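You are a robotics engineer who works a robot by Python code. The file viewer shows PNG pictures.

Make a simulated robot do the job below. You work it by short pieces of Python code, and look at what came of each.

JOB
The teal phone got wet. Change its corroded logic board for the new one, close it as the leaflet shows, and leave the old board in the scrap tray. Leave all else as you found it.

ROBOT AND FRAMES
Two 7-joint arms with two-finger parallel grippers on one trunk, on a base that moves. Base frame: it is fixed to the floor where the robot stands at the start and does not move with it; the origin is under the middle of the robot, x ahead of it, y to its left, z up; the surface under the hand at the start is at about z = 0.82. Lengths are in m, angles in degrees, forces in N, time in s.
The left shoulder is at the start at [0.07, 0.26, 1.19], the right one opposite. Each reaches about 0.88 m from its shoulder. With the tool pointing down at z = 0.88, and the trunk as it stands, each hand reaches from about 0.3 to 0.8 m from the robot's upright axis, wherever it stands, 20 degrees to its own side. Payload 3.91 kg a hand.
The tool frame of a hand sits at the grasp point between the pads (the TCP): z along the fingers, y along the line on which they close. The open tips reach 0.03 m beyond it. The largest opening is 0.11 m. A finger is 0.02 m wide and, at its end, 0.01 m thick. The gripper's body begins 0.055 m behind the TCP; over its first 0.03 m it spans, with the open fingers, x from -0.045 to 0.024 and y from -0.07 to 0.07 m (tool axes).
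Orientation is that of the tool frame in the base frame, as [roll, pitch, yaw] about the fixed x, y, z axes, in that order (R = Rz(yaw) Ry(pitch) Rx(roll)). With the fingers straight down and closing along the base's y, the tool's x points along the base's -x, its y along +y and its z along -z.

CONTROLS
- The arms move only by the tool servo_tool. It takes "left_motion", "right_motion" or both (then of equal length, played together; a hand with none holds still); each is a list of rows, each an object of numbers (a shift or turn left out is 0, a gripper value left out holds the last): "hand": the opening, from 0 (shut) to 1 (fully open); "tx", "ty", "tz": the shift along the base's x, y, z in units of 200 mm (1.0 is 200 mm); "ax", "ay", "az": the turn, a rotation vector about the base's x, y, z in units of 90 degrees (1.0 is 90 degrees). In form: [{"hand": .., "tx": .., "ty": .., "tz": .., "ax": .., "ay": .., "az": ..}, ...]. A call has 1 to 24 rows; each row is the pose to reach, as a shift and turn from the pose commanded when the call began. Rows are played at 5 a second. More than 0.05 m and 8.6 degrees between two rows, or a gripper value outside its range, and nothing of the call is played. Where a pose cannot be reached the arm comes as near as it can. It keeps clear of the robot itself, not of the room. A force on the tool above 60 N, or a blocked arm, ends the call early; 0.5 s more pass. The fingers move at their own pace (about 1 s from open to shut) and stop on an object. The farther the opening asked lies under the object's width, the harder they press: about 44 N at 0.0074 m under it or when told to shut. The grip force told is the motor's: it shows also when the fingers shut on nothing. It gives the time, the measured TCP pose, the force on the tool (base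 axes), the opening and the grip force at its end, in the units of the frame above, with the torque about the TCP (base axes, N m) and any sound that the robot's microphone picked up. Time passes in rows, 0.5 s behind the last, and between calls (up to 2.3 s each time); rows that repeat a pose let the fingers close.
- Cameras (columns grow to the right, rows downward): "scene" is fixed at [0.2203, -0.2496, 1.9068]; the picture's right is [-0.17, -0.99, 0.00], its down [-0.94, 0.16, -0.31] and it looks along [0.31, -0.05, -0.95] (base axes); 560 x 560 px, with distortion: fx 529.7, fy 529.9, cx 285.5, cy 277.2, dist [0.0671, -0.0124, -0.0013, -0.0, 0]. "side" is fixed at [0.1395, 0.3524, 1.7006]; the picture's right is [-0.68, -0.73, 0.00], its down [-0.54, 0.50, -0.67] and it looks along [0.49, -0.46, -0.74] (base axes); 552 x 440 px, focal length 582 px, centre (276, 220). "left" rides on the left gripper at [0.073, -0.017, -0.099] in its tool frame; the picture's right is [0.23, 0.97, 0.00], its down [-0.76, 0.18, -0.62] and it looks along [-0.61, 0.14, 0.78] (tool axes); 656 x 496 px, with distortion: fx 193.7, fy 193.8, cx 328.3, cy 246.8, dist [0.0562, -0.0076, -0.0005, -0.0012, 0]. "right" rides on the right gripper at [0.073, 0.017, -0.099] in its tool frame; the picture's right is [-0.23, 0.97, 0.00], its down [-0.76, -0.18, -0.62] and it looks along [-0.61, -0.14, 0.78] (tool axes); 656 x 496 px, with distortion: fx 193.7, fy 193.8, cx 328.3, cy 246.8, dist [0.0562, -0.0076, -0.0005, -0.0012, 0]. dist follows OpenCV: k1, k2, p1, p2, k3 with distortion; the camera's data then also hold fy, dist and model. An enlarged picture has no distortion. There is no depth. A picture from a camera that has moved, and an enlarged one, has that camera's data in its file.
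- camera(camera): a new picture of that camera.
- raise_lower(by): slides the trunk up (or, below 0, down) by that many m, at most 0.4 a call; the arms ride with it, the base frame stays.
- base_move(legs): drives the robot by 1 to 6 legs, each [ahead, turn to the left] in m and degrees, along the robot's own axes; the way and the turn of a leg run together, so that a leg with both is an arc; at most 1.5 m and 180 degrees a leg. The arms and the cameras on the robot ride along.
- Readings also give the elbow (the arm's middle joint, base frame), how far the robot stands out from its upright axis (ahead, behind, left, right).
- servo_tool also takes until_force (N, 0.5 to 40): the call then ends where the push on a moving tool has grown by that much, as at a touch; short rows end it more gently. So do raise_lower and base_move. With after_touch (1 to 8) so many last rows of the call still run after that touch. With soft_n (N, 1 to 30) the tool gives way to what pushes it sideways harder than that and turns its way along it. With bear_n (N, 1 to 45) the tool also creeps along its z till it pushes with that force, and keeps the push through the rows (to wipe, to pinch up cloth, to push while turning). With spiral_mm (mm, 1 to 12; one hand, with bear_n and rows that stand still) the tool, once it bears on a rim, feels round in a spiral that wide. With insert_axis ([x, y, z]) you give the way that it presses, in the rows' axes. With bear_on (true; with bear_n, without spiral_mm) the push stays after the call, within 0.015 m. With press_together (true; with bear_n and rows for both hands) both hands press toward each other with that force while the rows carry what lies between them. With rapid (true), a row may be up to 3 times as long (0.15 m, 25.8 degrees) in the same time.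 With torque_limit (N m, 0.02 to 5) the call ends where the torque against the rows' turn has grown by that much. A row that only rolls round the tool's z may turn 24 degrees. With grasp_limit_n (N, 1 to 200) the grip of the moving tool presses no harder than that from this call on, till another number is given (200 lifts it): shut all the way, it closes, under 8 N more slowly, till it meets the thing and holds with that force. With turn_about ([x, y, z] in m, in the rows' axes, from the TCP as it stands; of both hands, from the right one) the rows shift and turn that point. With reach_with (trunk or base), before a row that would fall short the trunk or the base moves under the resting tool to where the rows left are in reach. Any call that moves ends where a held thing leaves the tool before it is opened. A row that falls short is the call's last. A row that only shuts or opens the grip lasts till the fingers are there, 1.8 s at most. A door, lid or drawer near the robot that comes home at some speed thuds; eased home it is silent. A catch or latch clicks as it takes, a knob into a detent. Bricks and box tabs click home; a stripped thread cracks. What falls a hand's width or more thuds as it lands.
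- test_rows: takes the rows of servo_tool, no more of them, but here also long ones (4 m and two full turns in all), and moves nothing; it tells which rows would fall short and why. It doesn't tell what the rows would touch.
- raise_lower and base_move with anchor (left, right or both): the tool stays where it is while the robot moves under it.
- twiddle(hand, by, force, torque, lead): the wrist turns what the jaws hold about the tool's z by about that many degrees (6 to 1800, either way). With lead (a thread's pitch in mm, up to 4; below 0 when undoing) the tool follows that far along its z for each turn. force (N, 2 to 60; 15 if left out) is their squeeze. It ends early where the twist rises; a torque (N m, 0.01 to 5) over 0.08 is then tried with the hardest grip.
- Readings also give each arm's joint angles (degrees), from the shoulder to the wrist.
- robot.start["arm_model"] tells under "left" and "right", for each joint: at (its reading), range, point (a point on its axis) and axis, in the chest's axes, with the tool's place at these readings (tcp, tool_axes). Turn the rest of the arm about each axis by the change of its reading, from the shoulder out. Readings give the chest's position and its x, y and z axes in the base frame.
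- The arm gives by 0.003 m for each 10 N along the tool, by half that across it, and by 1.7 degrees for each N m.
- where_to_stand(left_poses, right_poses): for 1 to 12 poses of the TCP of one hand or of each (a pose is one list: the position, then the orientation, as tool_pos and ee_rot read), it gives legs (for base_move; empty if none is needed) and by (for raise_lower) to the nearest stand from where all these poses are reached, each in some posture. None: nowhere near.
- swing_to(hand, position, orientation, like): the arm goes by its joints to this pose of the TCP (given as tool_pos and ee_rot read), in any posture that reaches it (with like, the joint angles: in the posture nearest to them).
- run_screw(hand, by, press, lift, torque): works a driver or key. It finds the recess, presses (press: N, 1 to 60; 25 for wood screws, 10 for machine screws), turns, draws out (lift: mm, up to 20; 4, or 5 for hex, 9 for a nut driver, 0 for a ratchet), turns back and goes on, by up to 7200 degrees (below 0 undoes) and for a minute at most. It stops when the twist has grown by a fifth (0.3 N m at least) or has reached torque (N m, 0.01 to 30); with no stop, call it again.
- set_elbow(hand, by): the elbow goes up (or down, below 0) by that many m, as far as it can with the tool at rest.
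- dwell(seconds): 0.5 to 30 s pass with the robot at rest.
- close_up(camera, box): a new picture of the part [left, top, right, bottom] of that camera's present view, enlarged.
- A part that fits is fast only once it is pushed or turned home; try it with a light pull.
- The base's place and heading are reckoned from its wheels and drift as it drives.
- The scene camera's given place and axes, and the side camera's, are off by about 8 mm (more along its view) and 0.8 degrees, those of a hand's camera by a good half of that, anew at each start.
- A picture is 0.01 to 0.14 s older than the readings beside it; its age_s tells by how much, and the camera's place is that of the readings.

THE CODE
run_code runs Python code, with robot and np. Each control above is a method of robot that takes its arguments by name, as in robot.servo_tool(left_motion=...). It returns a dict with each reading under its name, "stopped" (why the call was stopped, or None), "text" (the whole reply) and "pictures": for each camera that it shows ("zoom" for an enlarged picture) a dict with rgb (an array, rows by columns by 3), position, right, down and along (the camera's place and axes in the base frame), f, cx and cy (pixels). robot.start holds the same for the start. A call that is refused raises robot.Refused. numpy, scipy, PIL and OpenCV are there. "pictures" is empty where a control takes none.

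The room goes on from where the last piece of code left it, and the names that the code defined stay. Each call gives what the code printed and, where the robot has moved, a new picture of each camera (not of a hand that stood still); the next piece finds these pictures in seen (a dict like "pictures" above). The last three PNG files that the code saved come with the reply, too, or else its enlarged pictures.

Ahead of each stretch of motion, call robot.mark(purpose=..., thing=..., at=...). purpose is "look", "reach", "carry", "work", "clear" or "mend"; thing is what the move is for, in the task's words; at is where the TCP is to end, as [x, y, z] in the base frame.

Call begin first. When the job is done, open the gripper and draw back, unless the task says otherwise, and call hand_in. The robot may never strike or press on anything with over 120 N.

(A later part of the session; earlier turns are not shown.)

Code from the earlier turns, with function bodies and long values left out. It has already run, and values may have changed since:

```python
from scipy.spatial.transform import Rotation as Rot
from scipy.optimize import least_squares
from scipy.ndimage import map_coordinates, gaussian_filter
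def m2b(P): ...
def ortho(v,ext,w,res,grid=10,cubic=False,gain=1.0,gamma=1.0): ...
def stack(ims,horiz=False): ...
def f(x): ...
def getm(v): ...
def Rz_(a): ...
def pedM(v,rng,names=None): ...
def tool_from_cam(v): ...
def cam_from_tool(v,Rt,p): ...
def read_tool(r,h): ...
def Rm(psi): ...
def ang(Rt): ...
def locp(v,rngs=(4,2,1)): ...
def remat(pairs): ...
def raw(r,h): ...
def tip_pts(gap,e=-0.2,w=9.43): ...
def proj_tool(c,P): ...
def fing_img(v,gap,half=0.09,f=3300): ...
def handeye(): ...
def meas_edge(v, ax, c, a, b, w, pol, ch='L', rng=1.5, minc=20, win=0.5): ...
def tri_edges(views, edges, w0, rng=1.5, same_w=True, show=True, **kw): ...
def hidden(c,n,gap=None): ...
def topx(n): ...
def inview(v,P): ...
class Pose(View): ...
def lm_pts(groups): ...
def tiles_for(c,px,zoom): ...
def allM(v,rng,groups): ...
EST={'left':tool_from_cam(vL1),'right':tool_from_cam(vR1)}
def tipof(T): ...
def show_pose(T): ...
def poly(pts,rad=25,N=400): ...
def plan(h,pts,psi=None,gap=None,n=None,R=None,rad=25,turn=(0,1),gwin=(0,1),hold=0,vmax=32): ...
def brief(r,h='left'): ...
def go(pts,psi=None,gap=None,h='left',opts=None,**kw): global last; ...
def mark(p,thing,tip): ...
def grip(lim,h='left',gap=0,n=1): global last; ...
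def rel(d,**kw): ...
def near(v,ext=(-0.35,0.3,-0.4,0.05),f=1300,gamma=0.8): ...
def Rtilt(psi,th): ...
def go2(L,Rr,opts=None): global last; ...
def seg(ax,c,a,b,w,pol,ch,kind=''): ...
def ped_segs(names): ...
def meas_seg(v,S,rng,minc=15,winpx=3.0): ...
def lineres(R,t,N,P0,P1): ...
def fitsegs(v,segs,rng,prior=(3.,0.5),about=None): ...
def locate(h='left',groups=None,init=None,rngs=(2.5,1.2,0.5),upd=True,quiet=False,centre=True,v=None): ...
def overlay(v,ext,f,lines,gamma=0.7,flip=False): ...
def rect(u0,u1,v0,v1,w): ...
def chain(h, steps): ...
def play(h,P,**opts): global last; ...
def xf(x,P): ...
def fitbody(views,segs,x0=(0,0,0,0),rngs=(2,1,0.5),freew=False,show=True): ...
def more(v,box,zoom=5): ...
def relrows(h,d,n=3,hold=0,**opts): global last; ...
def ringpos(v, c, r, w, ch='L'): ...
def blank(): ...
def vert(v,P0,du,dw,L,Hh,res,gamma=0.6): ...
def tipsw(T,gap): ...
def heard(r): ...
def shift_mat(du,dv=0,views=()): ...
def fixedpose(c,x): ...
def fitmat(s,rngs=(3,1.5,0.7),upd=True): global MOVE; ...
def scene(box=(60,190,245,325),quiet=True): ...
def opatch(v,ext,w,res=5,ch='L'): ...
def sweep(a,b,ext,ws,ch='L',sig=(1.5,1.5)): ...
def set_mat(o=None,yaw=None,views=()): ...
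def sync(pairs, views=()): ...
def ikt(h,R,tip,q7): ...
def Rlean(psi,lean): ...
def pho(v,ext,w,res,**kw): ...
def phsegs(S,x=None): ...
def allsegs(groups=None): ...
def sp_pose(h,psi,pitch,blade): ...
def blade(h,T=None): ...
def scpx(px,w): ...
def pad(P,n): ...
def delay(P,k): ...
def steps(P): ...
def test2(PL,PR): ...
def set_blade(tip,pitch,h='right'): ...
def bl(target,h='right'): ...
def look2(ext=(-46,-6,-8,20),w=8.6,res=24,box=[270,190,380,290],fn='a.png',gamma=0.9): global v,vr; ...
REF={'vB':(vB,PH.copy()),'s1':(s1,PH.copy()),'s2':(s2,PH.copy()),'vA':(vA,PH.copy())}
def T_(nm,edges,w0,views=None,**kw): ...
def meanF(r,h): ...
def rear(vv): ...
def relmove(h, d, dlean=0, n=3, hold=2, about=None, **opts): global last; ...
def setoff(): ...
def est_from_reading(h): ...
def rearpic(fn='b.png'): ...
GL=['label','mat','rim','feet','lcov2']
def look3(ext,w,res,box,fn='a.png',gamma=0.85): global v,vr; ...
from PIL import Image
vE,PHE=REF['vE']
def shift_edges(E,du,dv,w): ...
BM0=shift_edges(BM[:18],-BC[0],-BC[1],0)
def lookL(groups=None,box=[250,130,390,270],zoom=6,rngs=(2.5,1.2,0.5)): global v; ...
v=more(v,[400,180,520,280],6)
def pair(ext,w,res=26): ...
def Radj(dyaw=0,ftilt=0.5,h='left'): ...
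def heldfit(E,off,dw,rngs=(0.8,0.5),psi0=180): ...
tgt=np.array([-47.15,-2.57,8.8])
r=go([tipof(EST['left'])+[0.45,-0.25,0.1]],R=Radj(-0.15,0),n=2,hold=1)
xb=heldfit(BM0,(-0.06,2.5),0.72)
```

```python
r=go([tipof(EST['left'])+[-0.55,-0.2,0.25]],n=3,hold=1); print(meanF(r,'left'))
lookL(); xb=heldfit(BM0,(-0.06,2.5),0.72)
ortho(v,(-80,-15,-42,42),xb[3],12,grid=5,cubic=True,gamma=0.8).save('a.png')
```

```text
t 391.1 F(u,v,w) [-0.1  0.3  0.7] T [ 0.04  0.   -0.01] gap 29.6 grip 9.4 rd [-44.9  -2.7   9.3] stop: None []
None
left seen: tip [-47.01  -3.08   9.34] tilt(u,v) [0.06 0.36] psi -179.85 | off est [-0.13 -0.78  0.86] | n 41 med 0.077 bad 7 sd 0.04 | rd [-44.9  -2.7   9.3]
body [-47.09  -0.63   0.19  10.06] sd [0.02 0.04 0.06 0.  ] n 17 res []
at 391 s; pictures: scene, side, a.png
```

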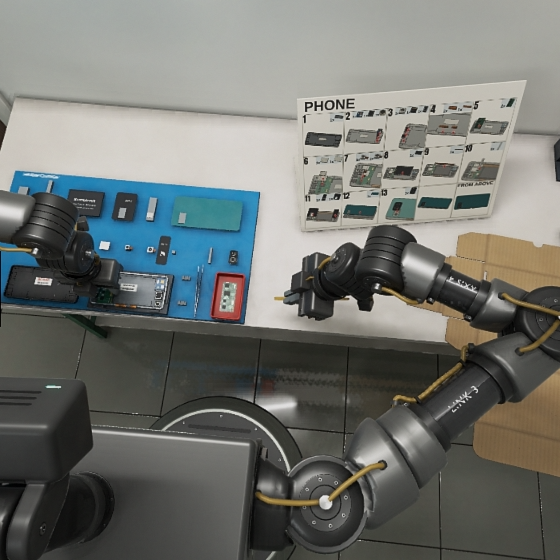

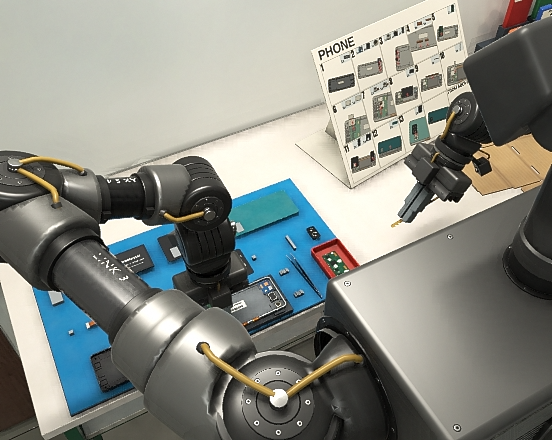

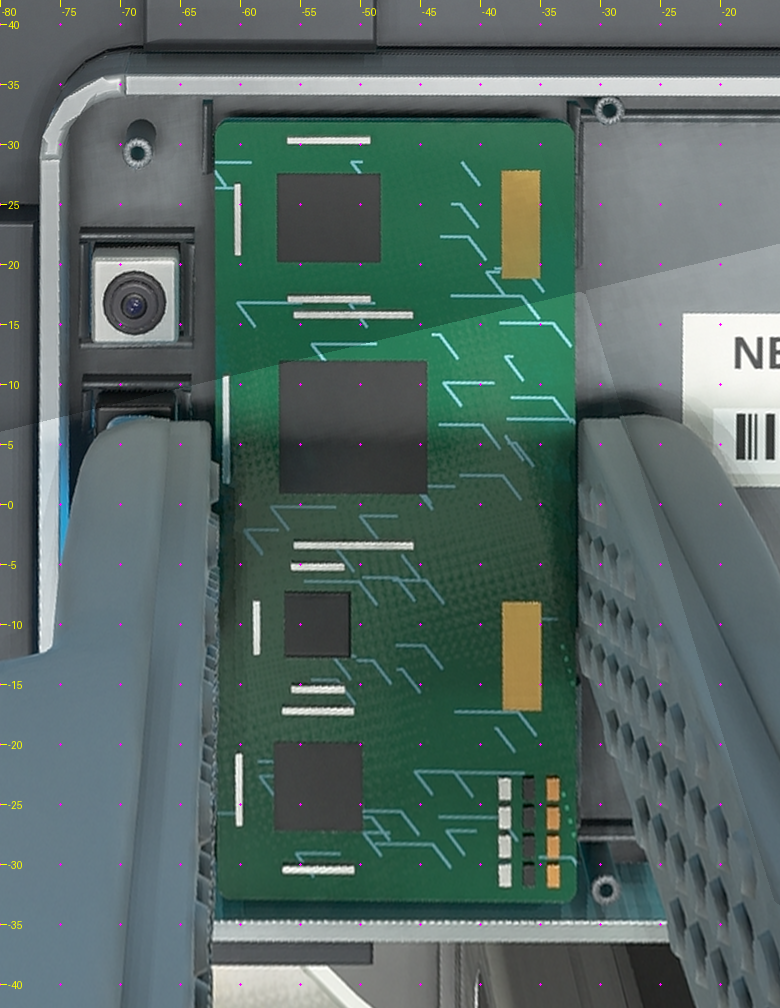

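```python
r=go([tipof(EST['left'])+[0.05,0.27,-0.55]],n=2,hold=1); print(meanF(r,'left'))
lookL(); xb=heldfit(BM0,(-0.06,2.5),0.72)
ortho(v,(-80,-15,-42,42),xb[3],12,grid=5,cubic=True,gamma=0.8).save('a.png')
```

```text
t 391.9 F(u,v,w) [ 0.3  0.5 -0.5] T [ 0.01 -0.02  0.02] gap 29.6 grip 9.1 rd [-44.8  -2.5   9.1] stop: None []
None
left seen: tip [-46.96  -2.78   9.19] tilt(u,v) [0.15 0.35] psi -179.85 | off est [0.   0.04 0.4 ] | n 40 med 0.080 bad 6 sd 0.04 | rd [-44.8  -2.5   9.1]
body [-47.04  -0.34   0.18   9.91] sd [0.02 0.04 0.06 0.  ] n 17 res []
at 392 s; pictures: scene, side, a.png
```

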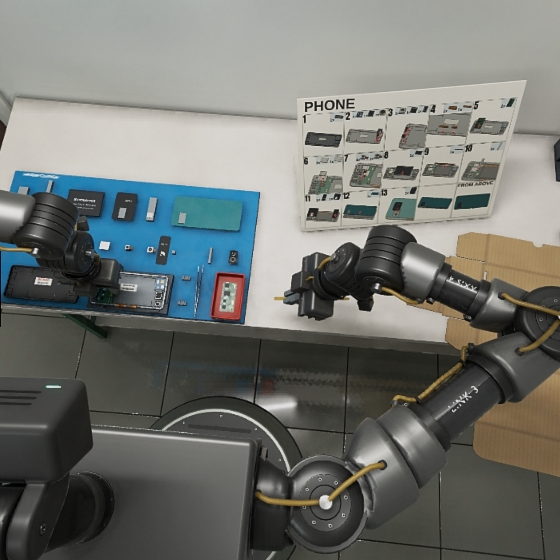

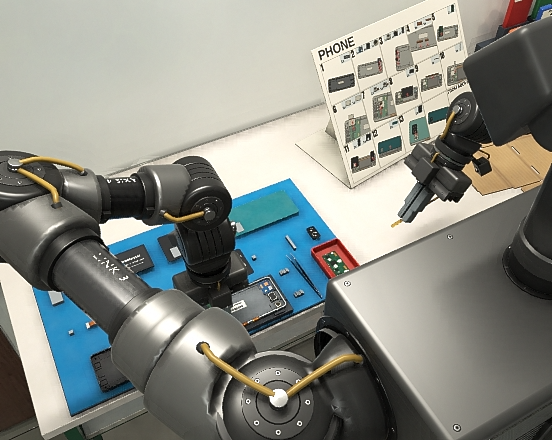

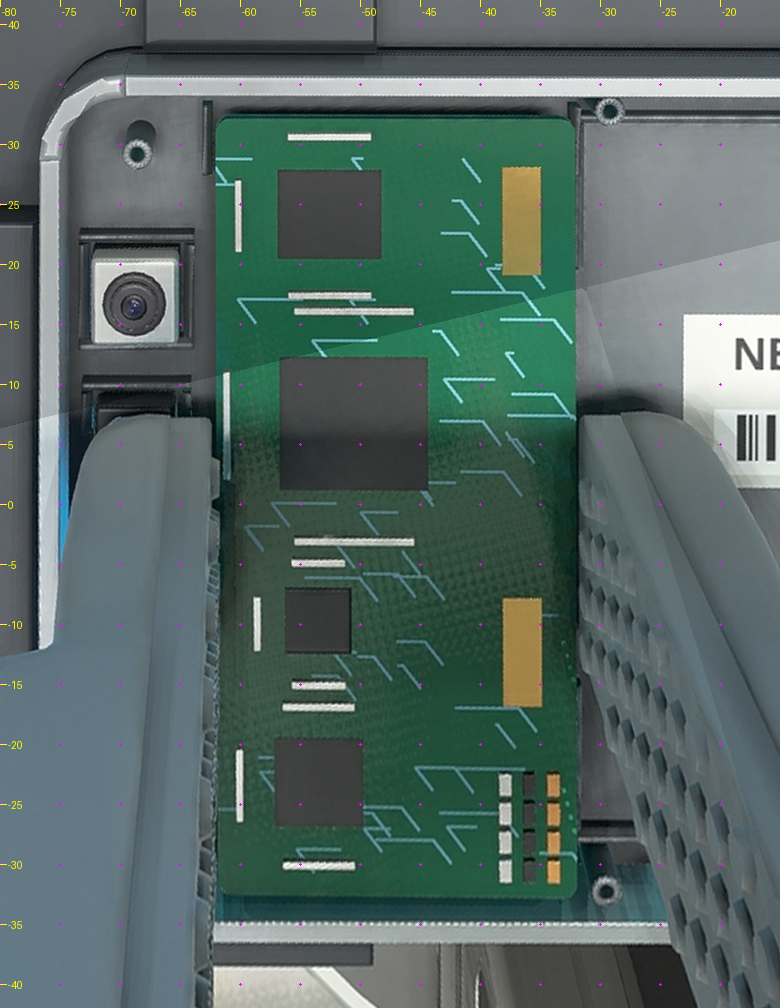

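```python
r=grip(200,'left',33.4); print(heard(r))
lookL(); xb=fitbody([v],[seg(*e) for e in BM0],(-47.1,-0.2,0,6.4),rngs=(1.2,0.6),freew=True)
ortho(v,(-80,-15,-42,42),6.4,12,grid=5,cubic=True,gamma=0.8).save('a.png')
```

```text
t 392.5 F(u,v,w) [ 0.1 -0.8 -0.1] T [-0.03  0.02  0.01] gap 33.3 grip 0.0 rd [-44.8  -2.2   8.9] stop: None []
[]
left seen: tip [-46.84  -2.51   8.92] tilt(u,v) [-0.11  0.38] psi -179.89 | off est [ 0.12  0.27 -0.27] | n 40 med 0.079 bad 5 sd 0.03 | rd [-44.8  -2.2   8.9]
body [-47.25  -0.1   -0.17   6.49] sd [0.02 0.08 0.06 0.14] n 17 res []
at 393 s; pictures: scene, left, side, a.png
```

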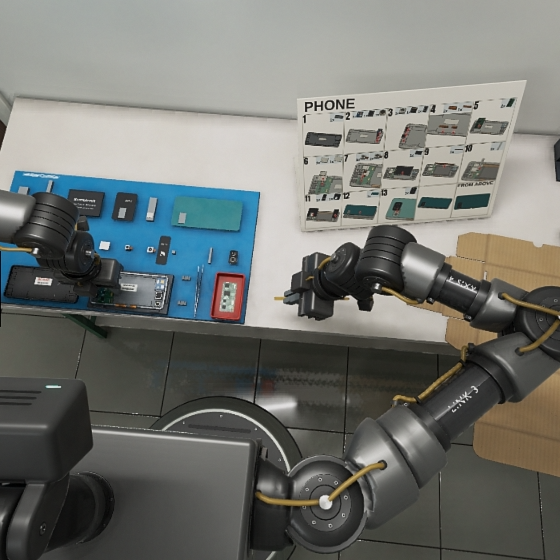

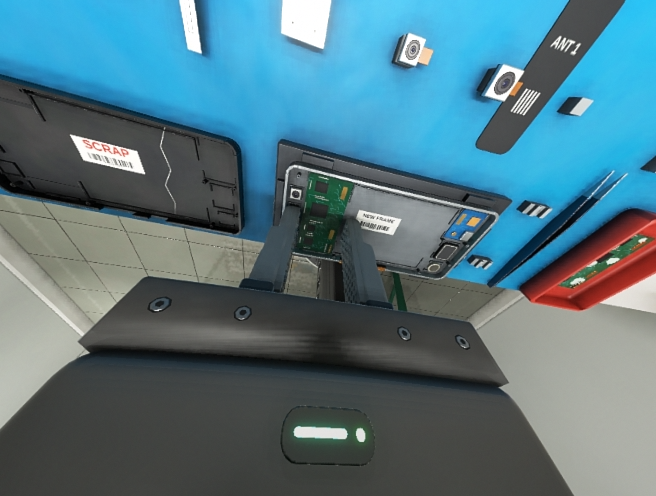

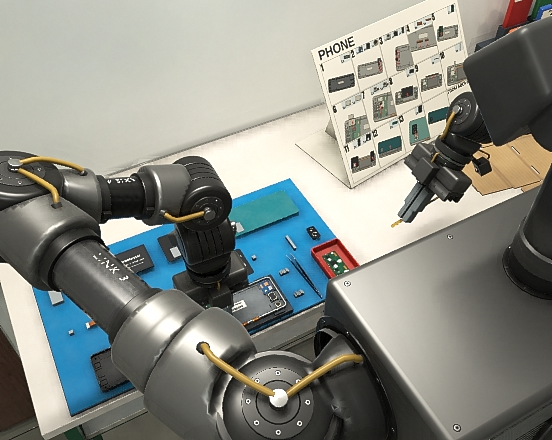

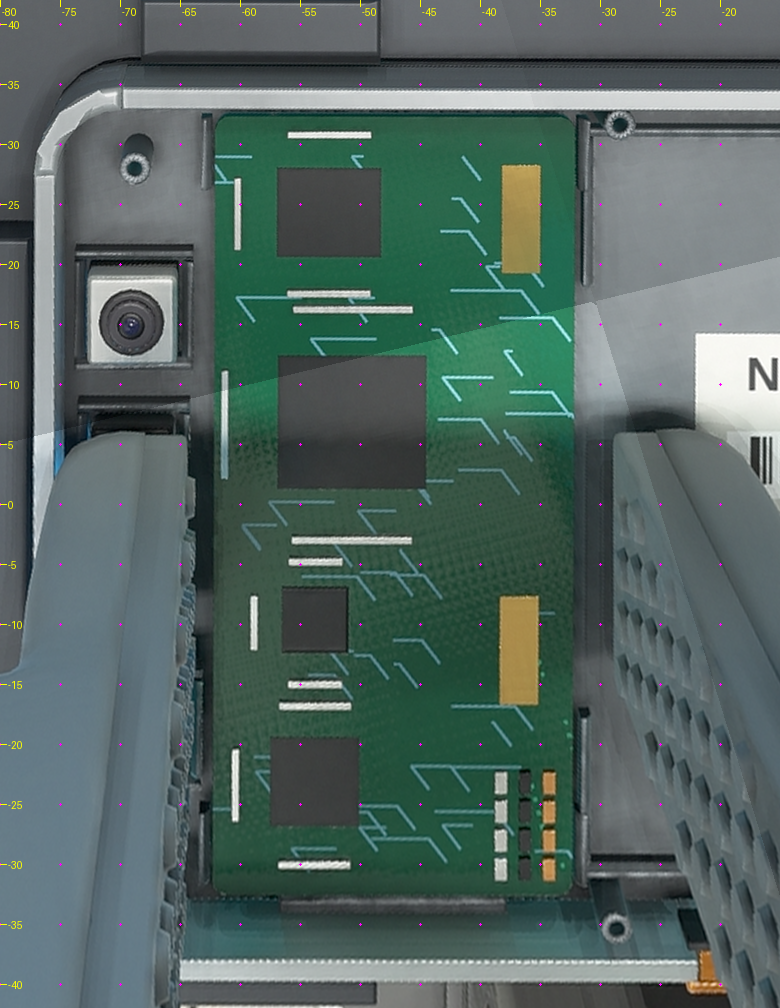

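```python
mark('work','new logic board, press home',(-47,-1,7.2))
rows=[{'hand':3/110.}]
rr,T=plan('left',[(-47,-1.5,8.0),(-47,-1.5,2.5)],n=5,rad=0.5)
r=play('left',(rows+[dict(q,hand=3/110.) for q in rr],T),until_force=9); print(heard(r))
lookL(); xb=fitbody([v],[seg(*e) for e in BM0],(-47.1,-0.2,0,6.4),rngs=(1.2,0.6),freew=True)
ortho(v,(-80,-15,-42,42),6.4,12,grid=5,cubic=True,gamma=0.8).save('a.png')
```

```text
t 394.8 F(u,v,w) [ 0.5 -0.5  0.3] T [ 0.03 -0.03  0.01] gap 2.5 grip 0.1 rd [-46.1  -0.9   6. ] stop: stopped in row 6 (left hand): the force on the tool changed by as much as was asked; the commanded pose now lies on the row's line, as far along as the tool got ['heard: snap', "stopped in row 6 (left hand): the force on the tool changed by as much as was asked; the commanded pose now lies on the row's line, as far along as the tool got"]
['heard: snap']
left seen: tip [-47.28  -0.5    7.58] tilt(u,v) [0.37 0.35] psi -179.84 | off est [-1.23  0.36  1.55] | n 43 med 0.096 bad 6 sd 0.04 | rd [-46.1  -0.9   6. ]
body [-47.14   0.24  -0.26   6.89] sd [0.13 0.17 0.26 0.39] n 8 res []
at 395 s; pictures: scene, left, side, a.png
```

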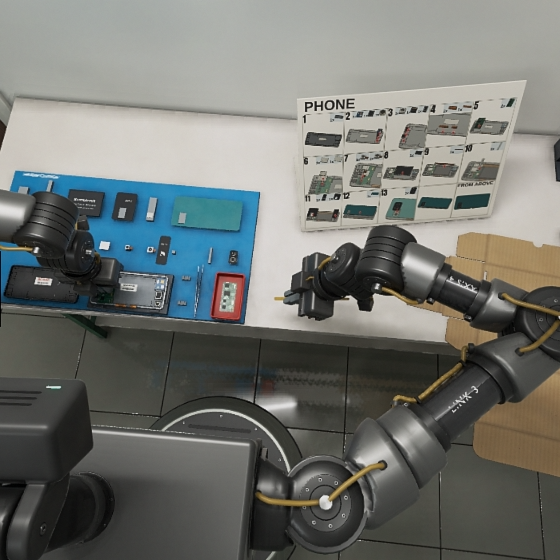

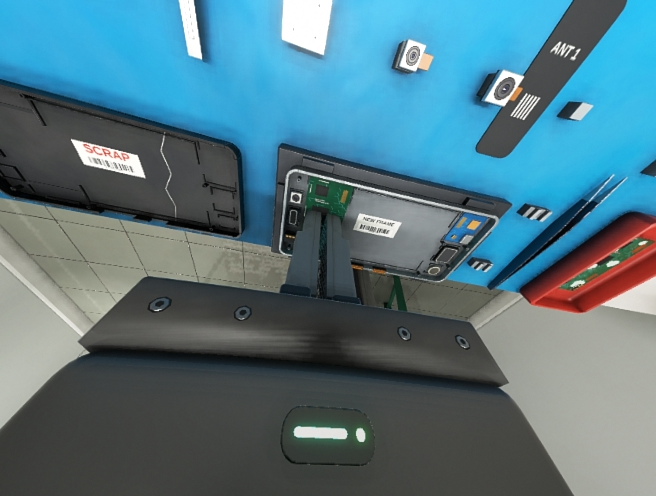

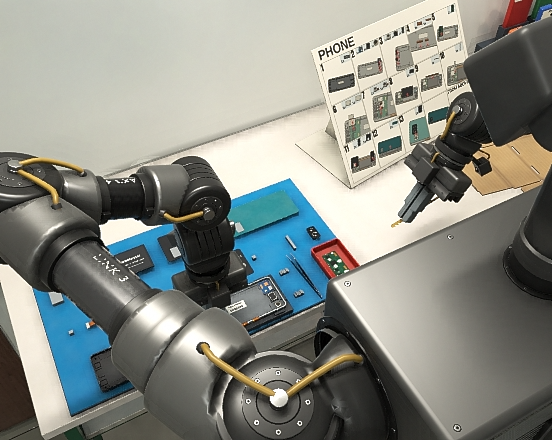

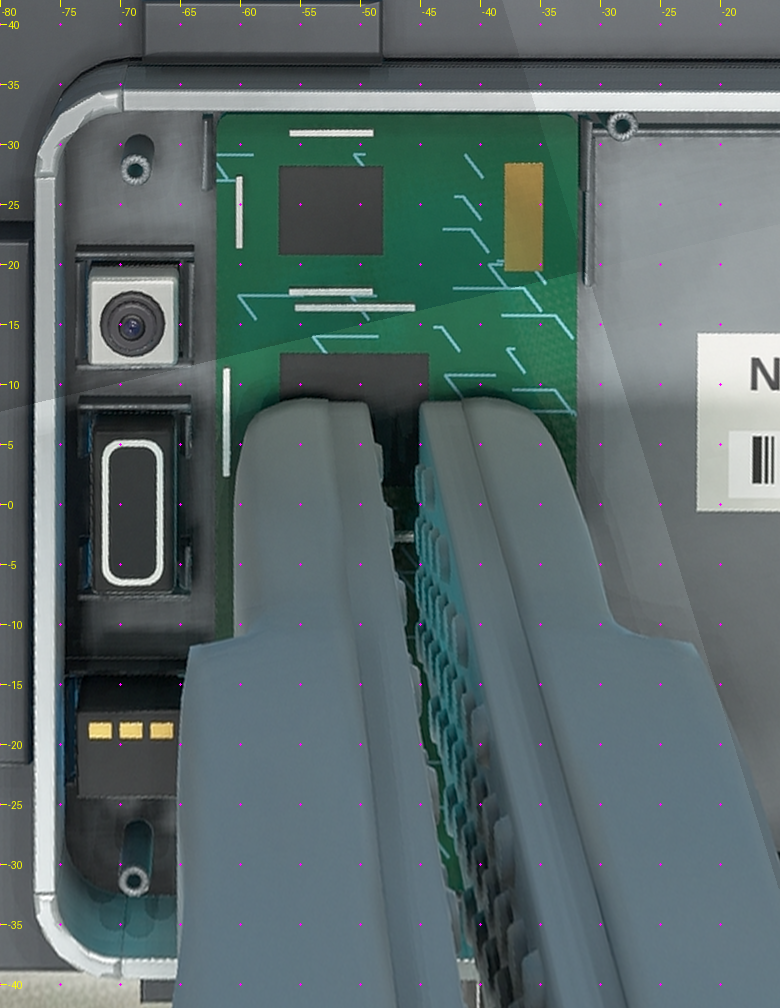

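```python
mark('reach','large shield',(-74.6,89.0,0.8))
P=plan('left',[(-47.3,-0.5,22),(-74.6,89.0,20),(-74.6,89.0,0.8)],psi=-180,gap=27,n=12,rad=10,gwin=(0.12,0.7),hold=1)
r=play('left',P)
def opatch2(v,ext,w,res=20):
    a=ext[0]+(np.arange(int((ext[1]-ext[0])*res))+0.5)/res; b=ext[2]+(np.arange(int((ext[3]-ext[2])*res))+0.5)/res; A,B=np.meshgrid(a,b)
    return A,B,np.nan_to_num(v.samp(v.norm(m2b(np.stack([A,B,np.full_like(A,w)],-1)))))
def dots(v,c,hw,w,rng=1.8):
    Q=[];M=[]
    for sx in (-1,1):
        for sy in (-1,1):
            p=np.array([c[0]+sx*hw[0],c[1]+sy*hw[1]]); A,B,im=opatch2(v,(p[0]-rng,p[0]+rng,p[1]-rng,p[1]+rng),w); L=im.mean(-1)
            g=gaussian_filter(L,4); i=np.unravel_index(np.argmin(g-gaussian_filter(L,16)),g.shape); d=np.hypot(A-A[i],B-B[i]); bg=np.median(L[(d>0.55)&(d<0.9)])
            wt=np.clip(bg*0.75-L,0,None)*(d<0.65)
            if wt.sum()>0 and L[i]<0.6*bg: Q.append([(A*wt).sum()/wt.sum(),(B*wt).sum()/wt.sum()]); M.append([sx*hw[0],sy*hw[1]])
    Q=np.array(Q);M=np.array(M); qm=Q-Q.mean(0); mm=M-M.mean(0); z=((qm[:,0]+1j*qm[:,1])*(mm[:,0]-1j*mm[:,1])).sum()/(mm**2).sum()
    cc=(Q.mean(0)@[1,1j])-z*(M.mean(0)@[1,1j]); print('dots centre (%.2f,%.2f) yaw %.2f scale %.4f n %d'%(cc.real,cc.imag,np.degrees(np.angle(z)),abs(z),len(Q))); return np.array([cc.real,cc.imag,np.degrees(np.angle(z))])
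lookL(box=[270,160,380,243]); d=dots(v,(-74.6,95.9),(5,4.5),1.45)
ortho(v,(-100,-50,76,112),1.45,16,grid=5,cubic=True,gamma=0.9).save('a.png')
print('reference seats'); 
for k in ('vB','vC','vD'):
    p=REF[k][1]; print(k,np.round(p,2)); a=dots(REF[k][0],(-50+p[0],7+p[1]),(5,4.5),7.85); b=dots(REF[k][0],(-52+p[0],24.4+p[1]),(3.5,3),8.0)
    print('  phone frame',np.round((np.r_[a[:2]-p[:2],0]@Rz_(p[2]))[:2],2),np.round((np.r_[b[:2]-p[:2],0]@Rz_(p[2]))[:2],2))
```

```text
t 397.4 F(u,v,w) [-1.1 -0.2  0.5] T [-0.02  0.02  0.02] gap 27.4 grip 0.0 rd [-72.1  87.9  -1. ] stop: None []
left seen: tip [-74.42  88.38  -0.28] tilt(u,v) [-0.4 -0.1] psi -179.74 | off est [ 0.18 -0.62 -1.08] | n 21 med 0.064 bad 0 sd 0.08 | rd [-72.1  87.9  -1. ]
dots centre (-74.94,95.83) yaw -0.42 scale 1.0079 n 4
reference seats
vB [ 0.27 -0.31  0.11  0.  ]
dots centre (-49.54,6.58) yaw 0.02 scale 1.0007 n 4
dots centre (-51.62,24.07) yaw 0.01 scale 1.0005 n 4
  phone frame [-49.8    6.99] [-51.84  24.49]
vC [ 0.23 -0.34  0.07  0.  ]
dots centre (-49.82,6.65) yaw -0.01 scale 1.0022 n 4
dots centre (-51.81,24.16) yaw 0.01 scale 1.0009 n 4
  phone frame [-50.04   7.04] [-52.01  24.56]
vD [-0.59 -0.28  0.15  0.  ]
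dots centre (-50.40,6.61) yaw 0.13 scale 1.0021 n 4
dots centre (-52.46,24.10) yaw 0.13 scale 1.0015 n 4
  phone frame [-49.8    7.02] [-51.82  24.52]
at 397 s; pictures: scene, left, side, a.png
```

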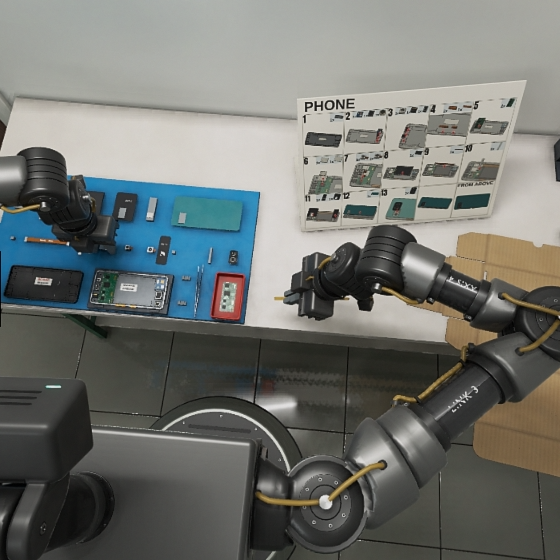

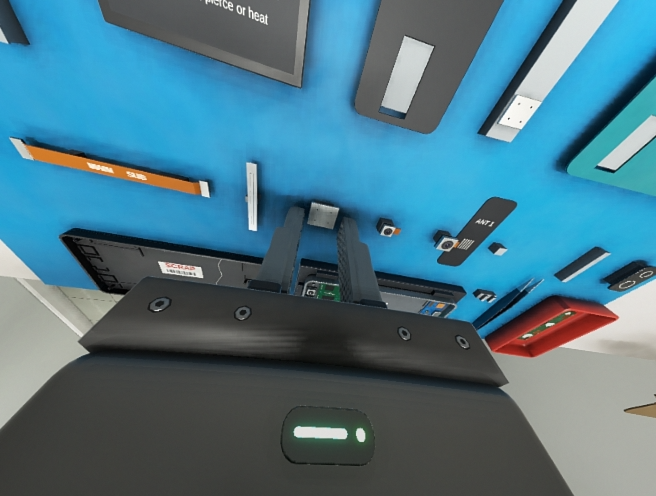

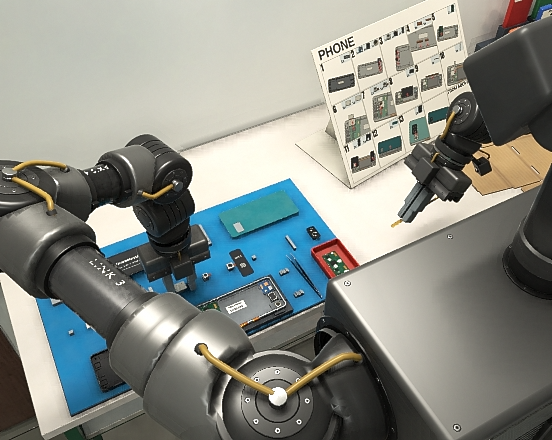

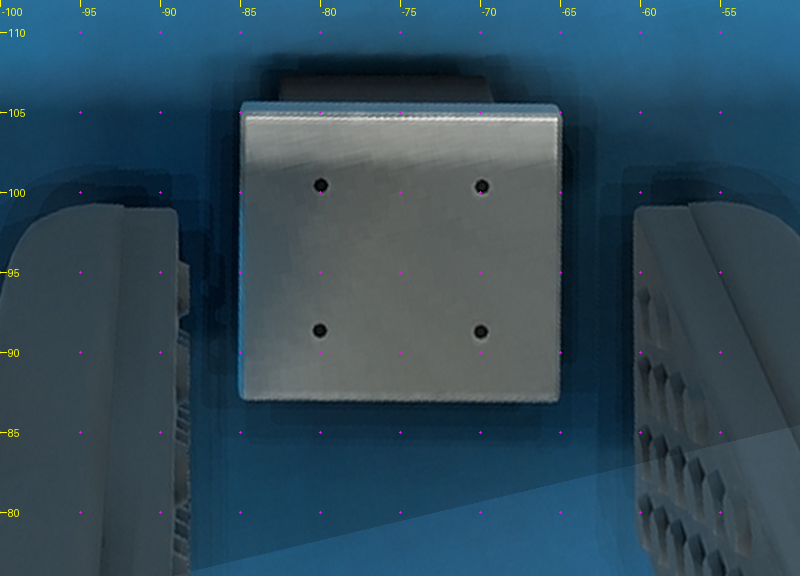

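```python
rows,T=plan('left',[(-74.8,88.6,0.6)],n=2)
r=play('left',(rows+[dict(rows[-1],hand=0.0)],T),grasp_limit_n=12)
lookL(box=[270,160,380,243]); d=dots(v,(-74.8,95.9),(5,4.5),1.45)
t=tipof(EST['left']); HL=np.r_[d[:2]-t[:2],1.45-t[2]]; print('shield top from tip',HL)
ortho(v,(-100,-50,76,112),1.45,16,grid=5,cubic=True,gamma=0.9).save('a.png')
```

```text
t 398.9 F(u,v,w) [-0.5  0.2  0.5] T [-0.02 -0.06 -0.01] gap 19.1 grip 11.5 rd [-72.9  88.4   0.8] stop: None []
left seen: tip [-74.31  89.29   0.28] tilt(u,v) [-0.65 -0.18] psi -179.95 | off est [ 0.49  0.69 -0.32] | n 24 med 0.056 bad 2 sd 0.07 | rd [-72.9  88.4   0.8]
dots centre (-74.23,96.56) yaw -2.86 scale 1.0210 n 4
shield top from tip [0.085  7.264  1.1746]
at 399 s; pictures: scene, left, side, a.png
```

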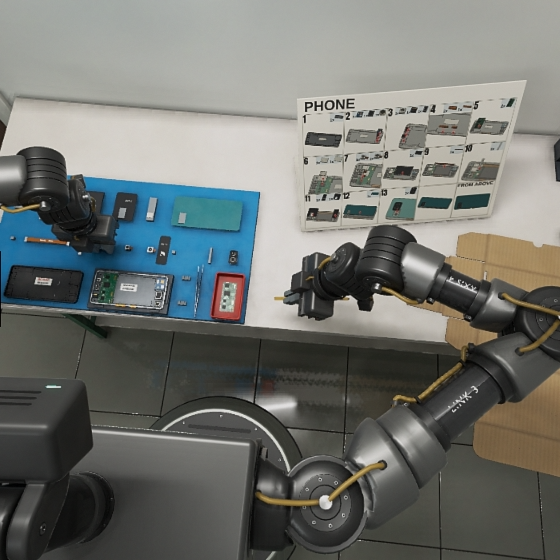

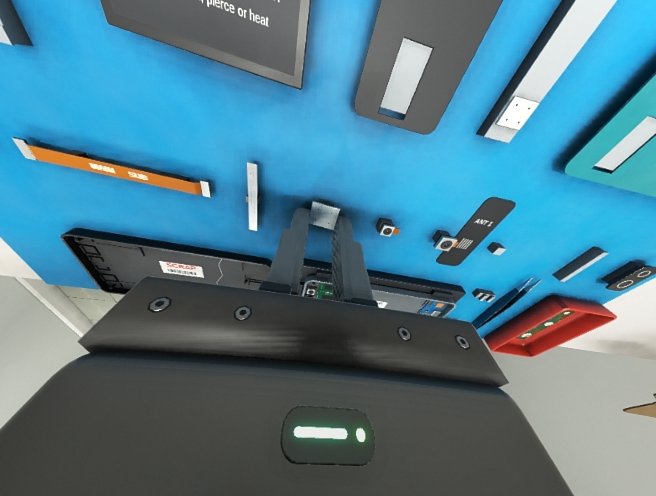

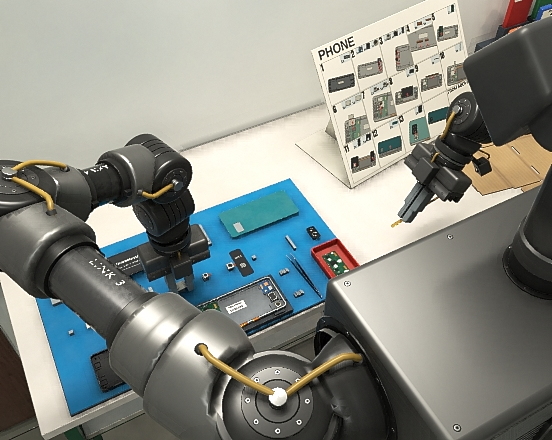

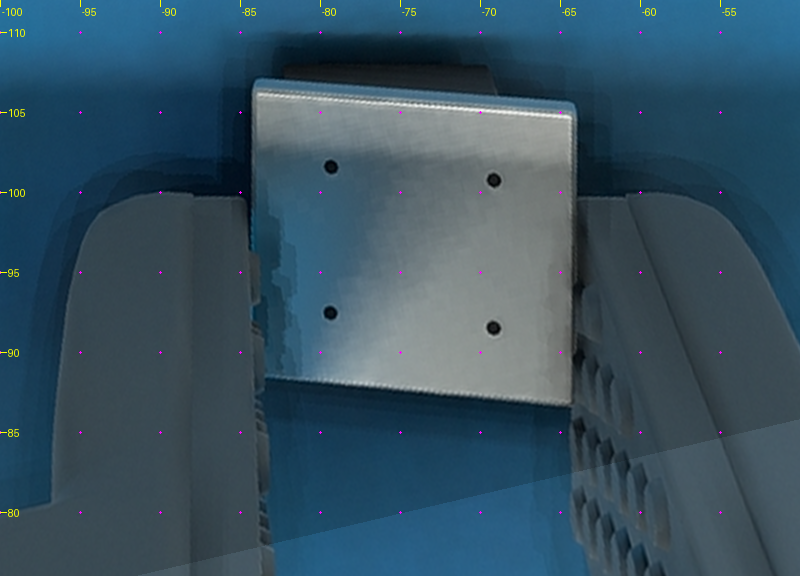

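```python
def dotpts(v,c,hw,w,rng=1.8):
    Q=[];M=[]
    for sx in (-1,1):
        for sy in (-1,1):
            p=np.array([c[0]+sx*hw[0],c[1]+sy*hw[1]]); A,B,im=opatch2(v,(p[0]-rng,p[0]+rng,p[1]-rng,p[1]+rng),w); L=im.mean(-1)
            g=gaussian_filter(L,4); i=np.unravel_index(np.argmin(g-gaussian_filter(L,16)),g.shape); d=np.hypot(A-A[i],B-B[i]); bg=np.median(L[(d>0.55)&(d<0.9)])
            wt=np.clip(bg*0.75-L,0,None)*(d<0.65); Q.append([(A*wt).sum()/wt.sum(),(B*wt).sum()/wt.sum(),w]); M.append([sx*hw[0],sy*hw[1],0])
    return np.array(Q),np.array(M,float)
def pnp(v,c,hw,w):
    Q,M=dotpts(v,c,hw,w); C=getm(v)[1]
    def f(x):
        P=M@Rot.from_rotvec(np.radians(x[3:])).as_matrix().T+x[:3]; H=C+(P-C)*((w-C[2])/(P[:,2]-C[2]))[:,None]; return np.r_[((H-Q)[:,:2]/0.02).ravel(),(x[2]-w)/1.0]
    s_=least_squares(f,np.r_[c[0],c[1],w,0,0,0]); print('pose',np.round(s_.x,2),'sd',np.round(np.sqrt(np.diag(np.linalg.inv(s_.jac.T@s_.jac))),2),'res',np.round(s_.fun[:-1]*0.02,2)); return s_.x
x=pnp(v,(-74.2,96.5),(5,4.5),1.45); print(tipof(EST['left']))
a=robot.close_up(camera='left',box=[290,185,360,240])['pictures']['zoom']['rgb']; Image.fromarray(np.asarray(a).astype(np.uint8)).save('a.png')
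a=robot.close_up(camera='side',box=[155,265,215,313])['pictures']['zoom']['rgb']; Image.fromarray(np.asarray(a).astype(np.uint8)).save('b.png')
a=robot.close_up(camera='scene',box=[75,220,135,280])['pictures']['zoom']['rgb']; Image.fromarray(np.asarray(a).astype(np.uint8)).save('c.png')
```

```text
pose [-74.44  97.52   3.12  -0.65  -8.41  -0.24] sd [0.03 0.13 0.23 0.3  0.3  0.13] res [ 0.01 -0.    0.    0.   -0.01  0.   -0.    0.  ]
[-74.3121  89.2917   0.2754]
at 399 s; pictures: a.png, b.png, c.png
```

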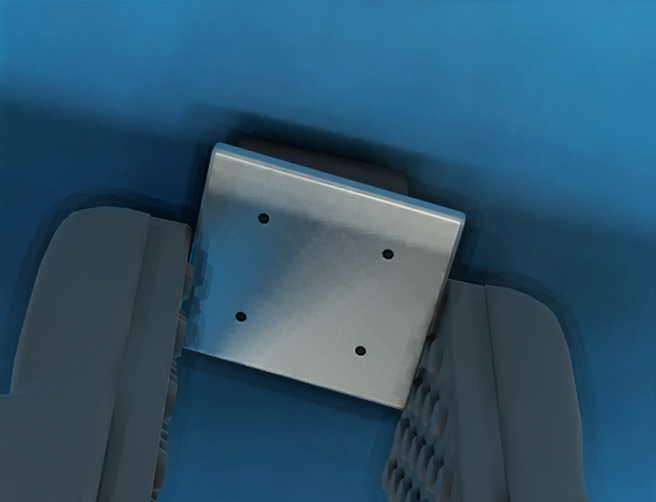

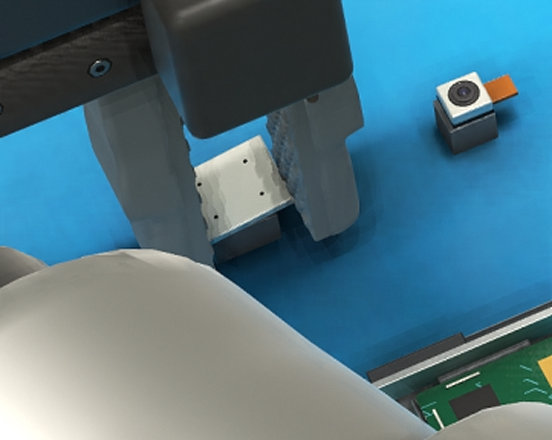

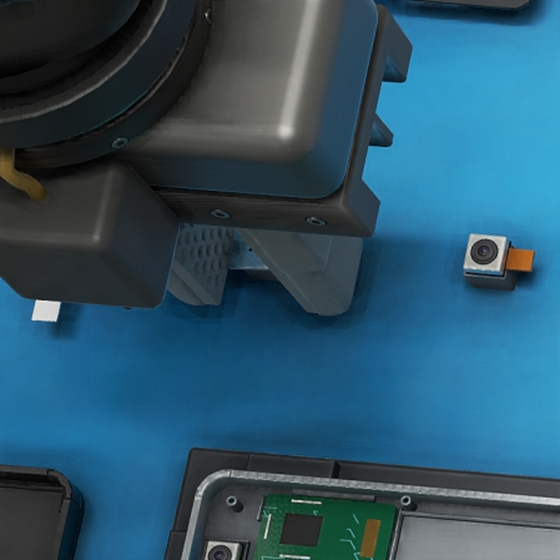

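```python
mark('mend','large shield, pinch anew',tipof(EST['left']))
r=grip(12,'left',23.0)
lookL(box=[270,160,380,243]); x=pnp(v,(-74.4,97),(5,4.5),1.45); print(tipof(EST['left']))
for g in (['label','mat','feet','lcov2'],['rim','lcov2'],GL+['rests']): locate('left',g,upd=False,v=v)
locate('left',GL,v=v)
ortho(v,(-100,-50,76,112),1.45,16,grid=5,cubic=True,gamma=0.9).save('a.png')
```

```text
t 399.5 F(u,v,w) [-0.5  0.3  0.5] T [-0.    0.01  0.  ] gap 23.2 grip 0.1 rd [-72.9  88.4   0.7] stop: None []
left seen: tip [-74.33  89.01   0.53] tilt(u,v) [-0.45 -0.09] psi -179.72 | off est [-0.01 -0.28  0.25] | n 24 med 0.062 bad 0 sd 0.08 | rd [-72.9  88.4   0.7]
pose [-74.26  96.98   2.3   -0.23   0.1   -0.02] sd [0.03 0.14 0.24 0.29 0.29 0.13] res [ 0. -0.  0.  0. -0.  0. -0. -0.]
[-74.3263  89.0137   0.5266]
left seen: tip [-74.33  89.53   0.27] tilt(u,v) [-0.5  -0.16] psi -179.86 | off est [-0.    0.52 -0.26] | n 17 med 0.048 bad 0 sd 0.08 | rd [-72.9  88.4   0.7]
left seen: tip [-74.96  89.69   1.14] tilt(u,v) [-0.43 -0.02] psi -179.85 | off est [-0.63  0.67  0.61] | n 20 med 0.039 bad 0 sd 0.25 | rd [-72.9  88.4   0.7]
left seen: tip [-74.44  88.93   0.57] tilt(u,v) [-0.34 -0.09] psi -179.70 | off est [-0.11 -0.08  0.04] | n 26 med 0.071 bad 1 sd 0.07 | rd [-72.9  88.4   0.7]
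left seen: tip [-74.38  88.99   0.54] tilt(u,v) [-0.41 -0.1 ] psi -179.71 | off est [-0.05 -0.02  0.01] | n 24 med 0.060 bad 0 sd 0.07 | rd [-72.9  88.4   0.7]
at 400 s; pictures: scene, left, side, a.png
```

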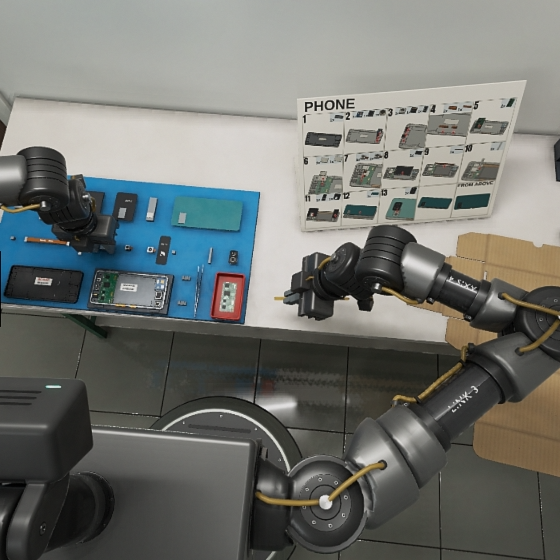

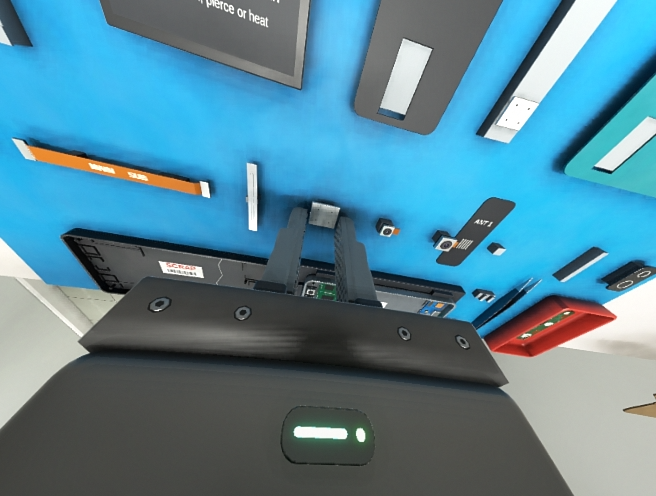

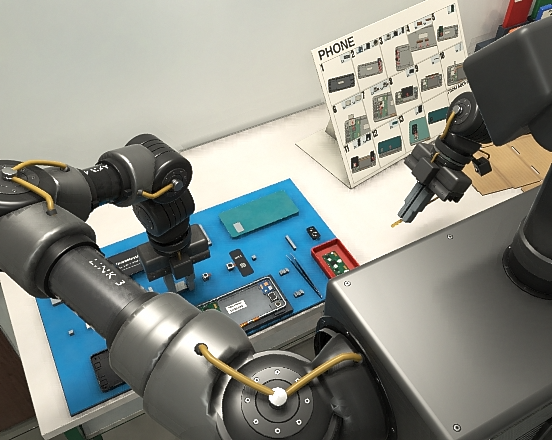

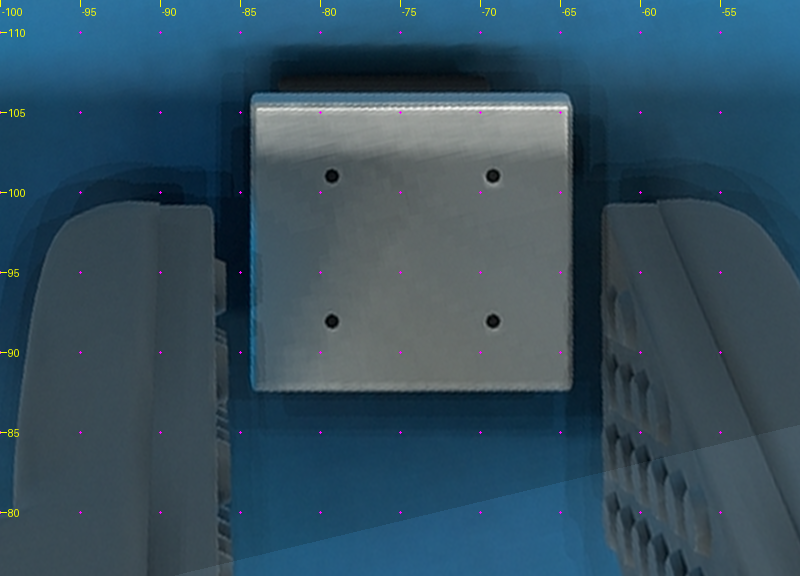

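```python
r=grip(7.5)
lookL(box=[270,160,380,243]); x=pnp(v,(-74.3,96.5),(5,4.5),1.45); print(tipof(EST['left']))
ortho(v,(-100,-50,76,112),1.45,16,grid=5,cubic=True,gamma=0.9).save('a.png')
```

```text
t 401.1 F(u,v,w) [ 0.6 -0.4  0. ] T [-0.01  0.02 -0.01] gap 19.5 grip 9.0 rd [-72.9  88.4   0.4] stop: None []
left seen: tip [-74.41  88.75   0.37] tilt(u,v) [-0.46 -0.08] psi -179.69 | off est [-0.03 -0.24 -0.17] | n 21 med 0.077 bad 0 sd 0.13 | rd [-72.9  88.4   0.4]
pose [-74.43  96.47   2.51  -0.21   0.06   0.14] sd [0.03 0.14 0.24 0.29 0.29 0.13] res [ 0.01  0.   -0.   -0.   -0.   -0.   -0.    0.  ]
[-74.41    88.7541   0.3671]
at 401 s; pictures: scene, left, side, a.png
```

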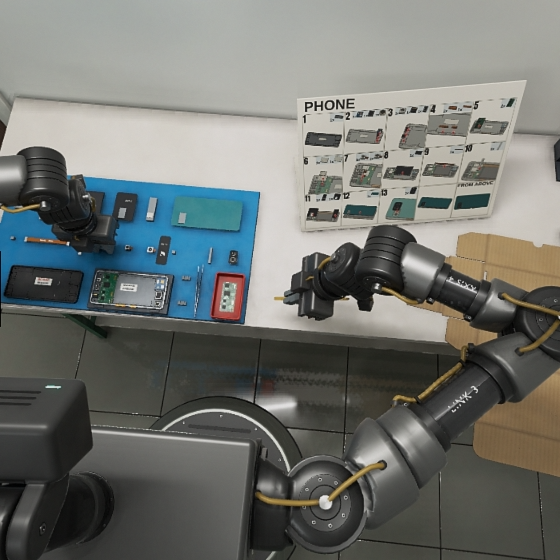

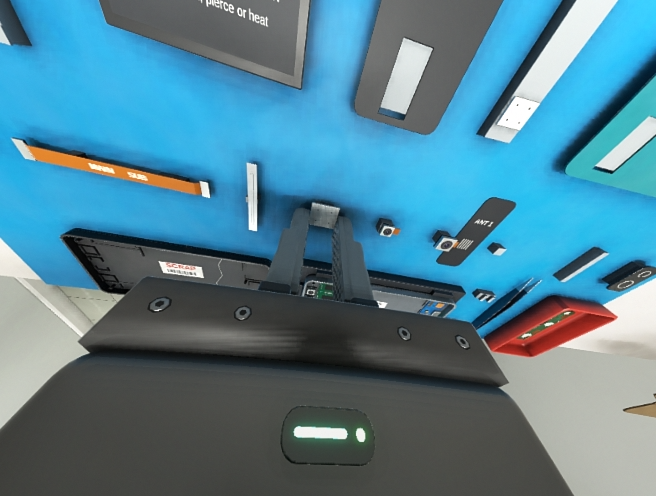

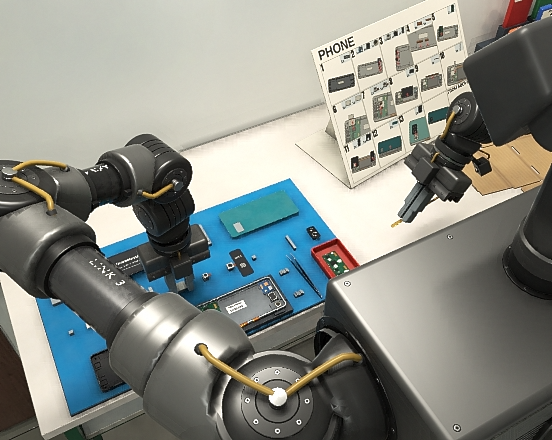

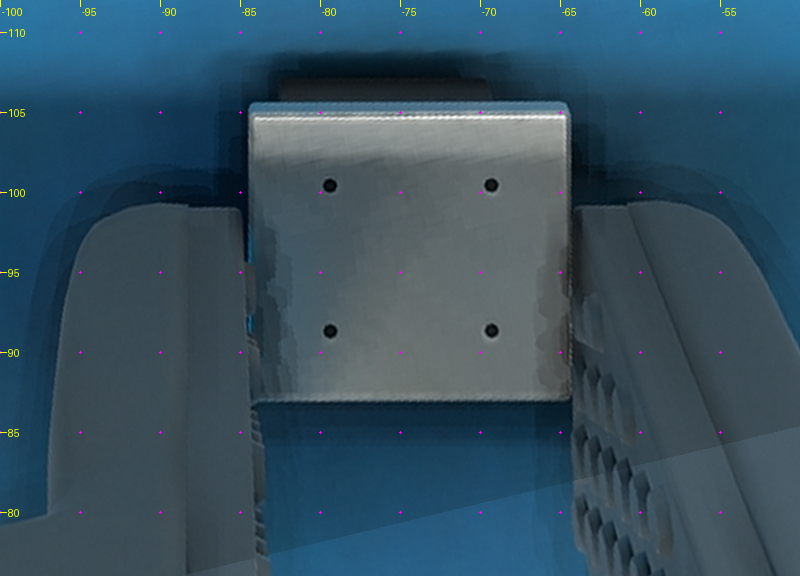

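```python
x=pnp(vE,(-74.8,95.9),(5,4.5),1.45); dots(vE,(-74.8,95.9),(5,4.5),1.45)
for k in ('vB','vC','vD'):
    p=REF[k][1]; pnp(REF[k][0],(-50+p[0],7+p[1]),(5,4.5),7.85)
# residuals of the present fit
segs=allsegs(GL); cam_from_tool(v,*EST['left']); e,M=fitsegs(v,segs,0.5)
for (s_,m),ee in zip(M,e): print(s_[4],np.round((s_[0]+s_[1])/2,1),np.abs(s_[2]).argmax(),round(float(ee),2),round(float(m[2]),2))
v=more(v,[200,140,340,246],4.6); v=more(v,[340,190,480,296],4.6); v=more(v,[330,10,560,170],4)
ortho(v,(-180,90,40,230),0,4.5,grid=10,cubic=True,gamma=0.9).save('a.png')
```

```text
pose [-74.94  96.36   1.75   0.16   0.16  -0.55] sd [0.1  0.21 0.27 0.19 0.2  0.12] res [ 0. -0. -0. -0. -0.  0.  0. -0.]
dots centre (-74.84,96.60) yaw -0.64 scale 1.0027 n 4
pose [-49.6    6.56   7.98   0.32   0.12   0.1 ] sd [0.14 0.03 0.29 0.35 0.34 0.11] res [-0.   -0.    0.    0.    0.    0.01 -0.   -0.  ]
pose [-49.81   6.61   8.1    0.43  -0.55  -0.07] sd [0.01 0.04 0.25 1.07 1.08 0.12] res [ 0. -0.  0.  0. -0.  0.  0. -0.]
pose [-50.44   6.57   8.1   -0.03  -0.13   0.12] sd [0.04 0.04 0.27 0.84 0.84 0.12] res [ 0.   -0.   -0.    0.   -0.    0.01  0.   -0.  ]
ped [71.5 96.   0. ] 0 0.08 0.23
ped [78.4 96.   0. ] 0 0.1 0.23
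ped [74.9 92.6  0. ] 1 0.12 0.24
ped [74.9 99.5  0. ] 1 0.1 0.23
ped [152.7  88.1   0. ] 0 -0.01 0.26
ped [152.7 104.    0. ] 0 -0.07 0.24
ped [157.3  88.1   0. ] 0 0.03 0.26
ped [157.3 104.    0. ] 0 0.01 0.24
ped [155.   78.1   0. ] 1 0.01 0.27
ped [155. 114.   0.] 1 0.01 0.23
label [-206.2    6.5   -5.2] 0 -0.12 0.26
label [-172.1    6.5   -5.2] 0 0.07 0.27
feet [-30.  96.  -8.] 0 -0.02 0.13
feet [20.6 96.  -8. ] 0 0.09 0.23
lcov2 [  2.1 196.5   0. ] 0 -0.12 0.13
lcov2 [ 17.9 196.5   0. ] 0 0.0 0.13
ph [10.4 35.8 10.8] 1 -0.09 0.27
ph [33.4 35.8 10.8] 1 -0.13 0.27
ph [59.4 35.8 10.8] 1 -0.18 0.27
ph [10.4 34.  10.8] 1 0.01 0.27
ph [33.4 34.  10.8] 1 -0.03 0.27
ph [59.4 34.  10.8] 1 -0.03 0.27
at 401 s; pictures: a.png
```

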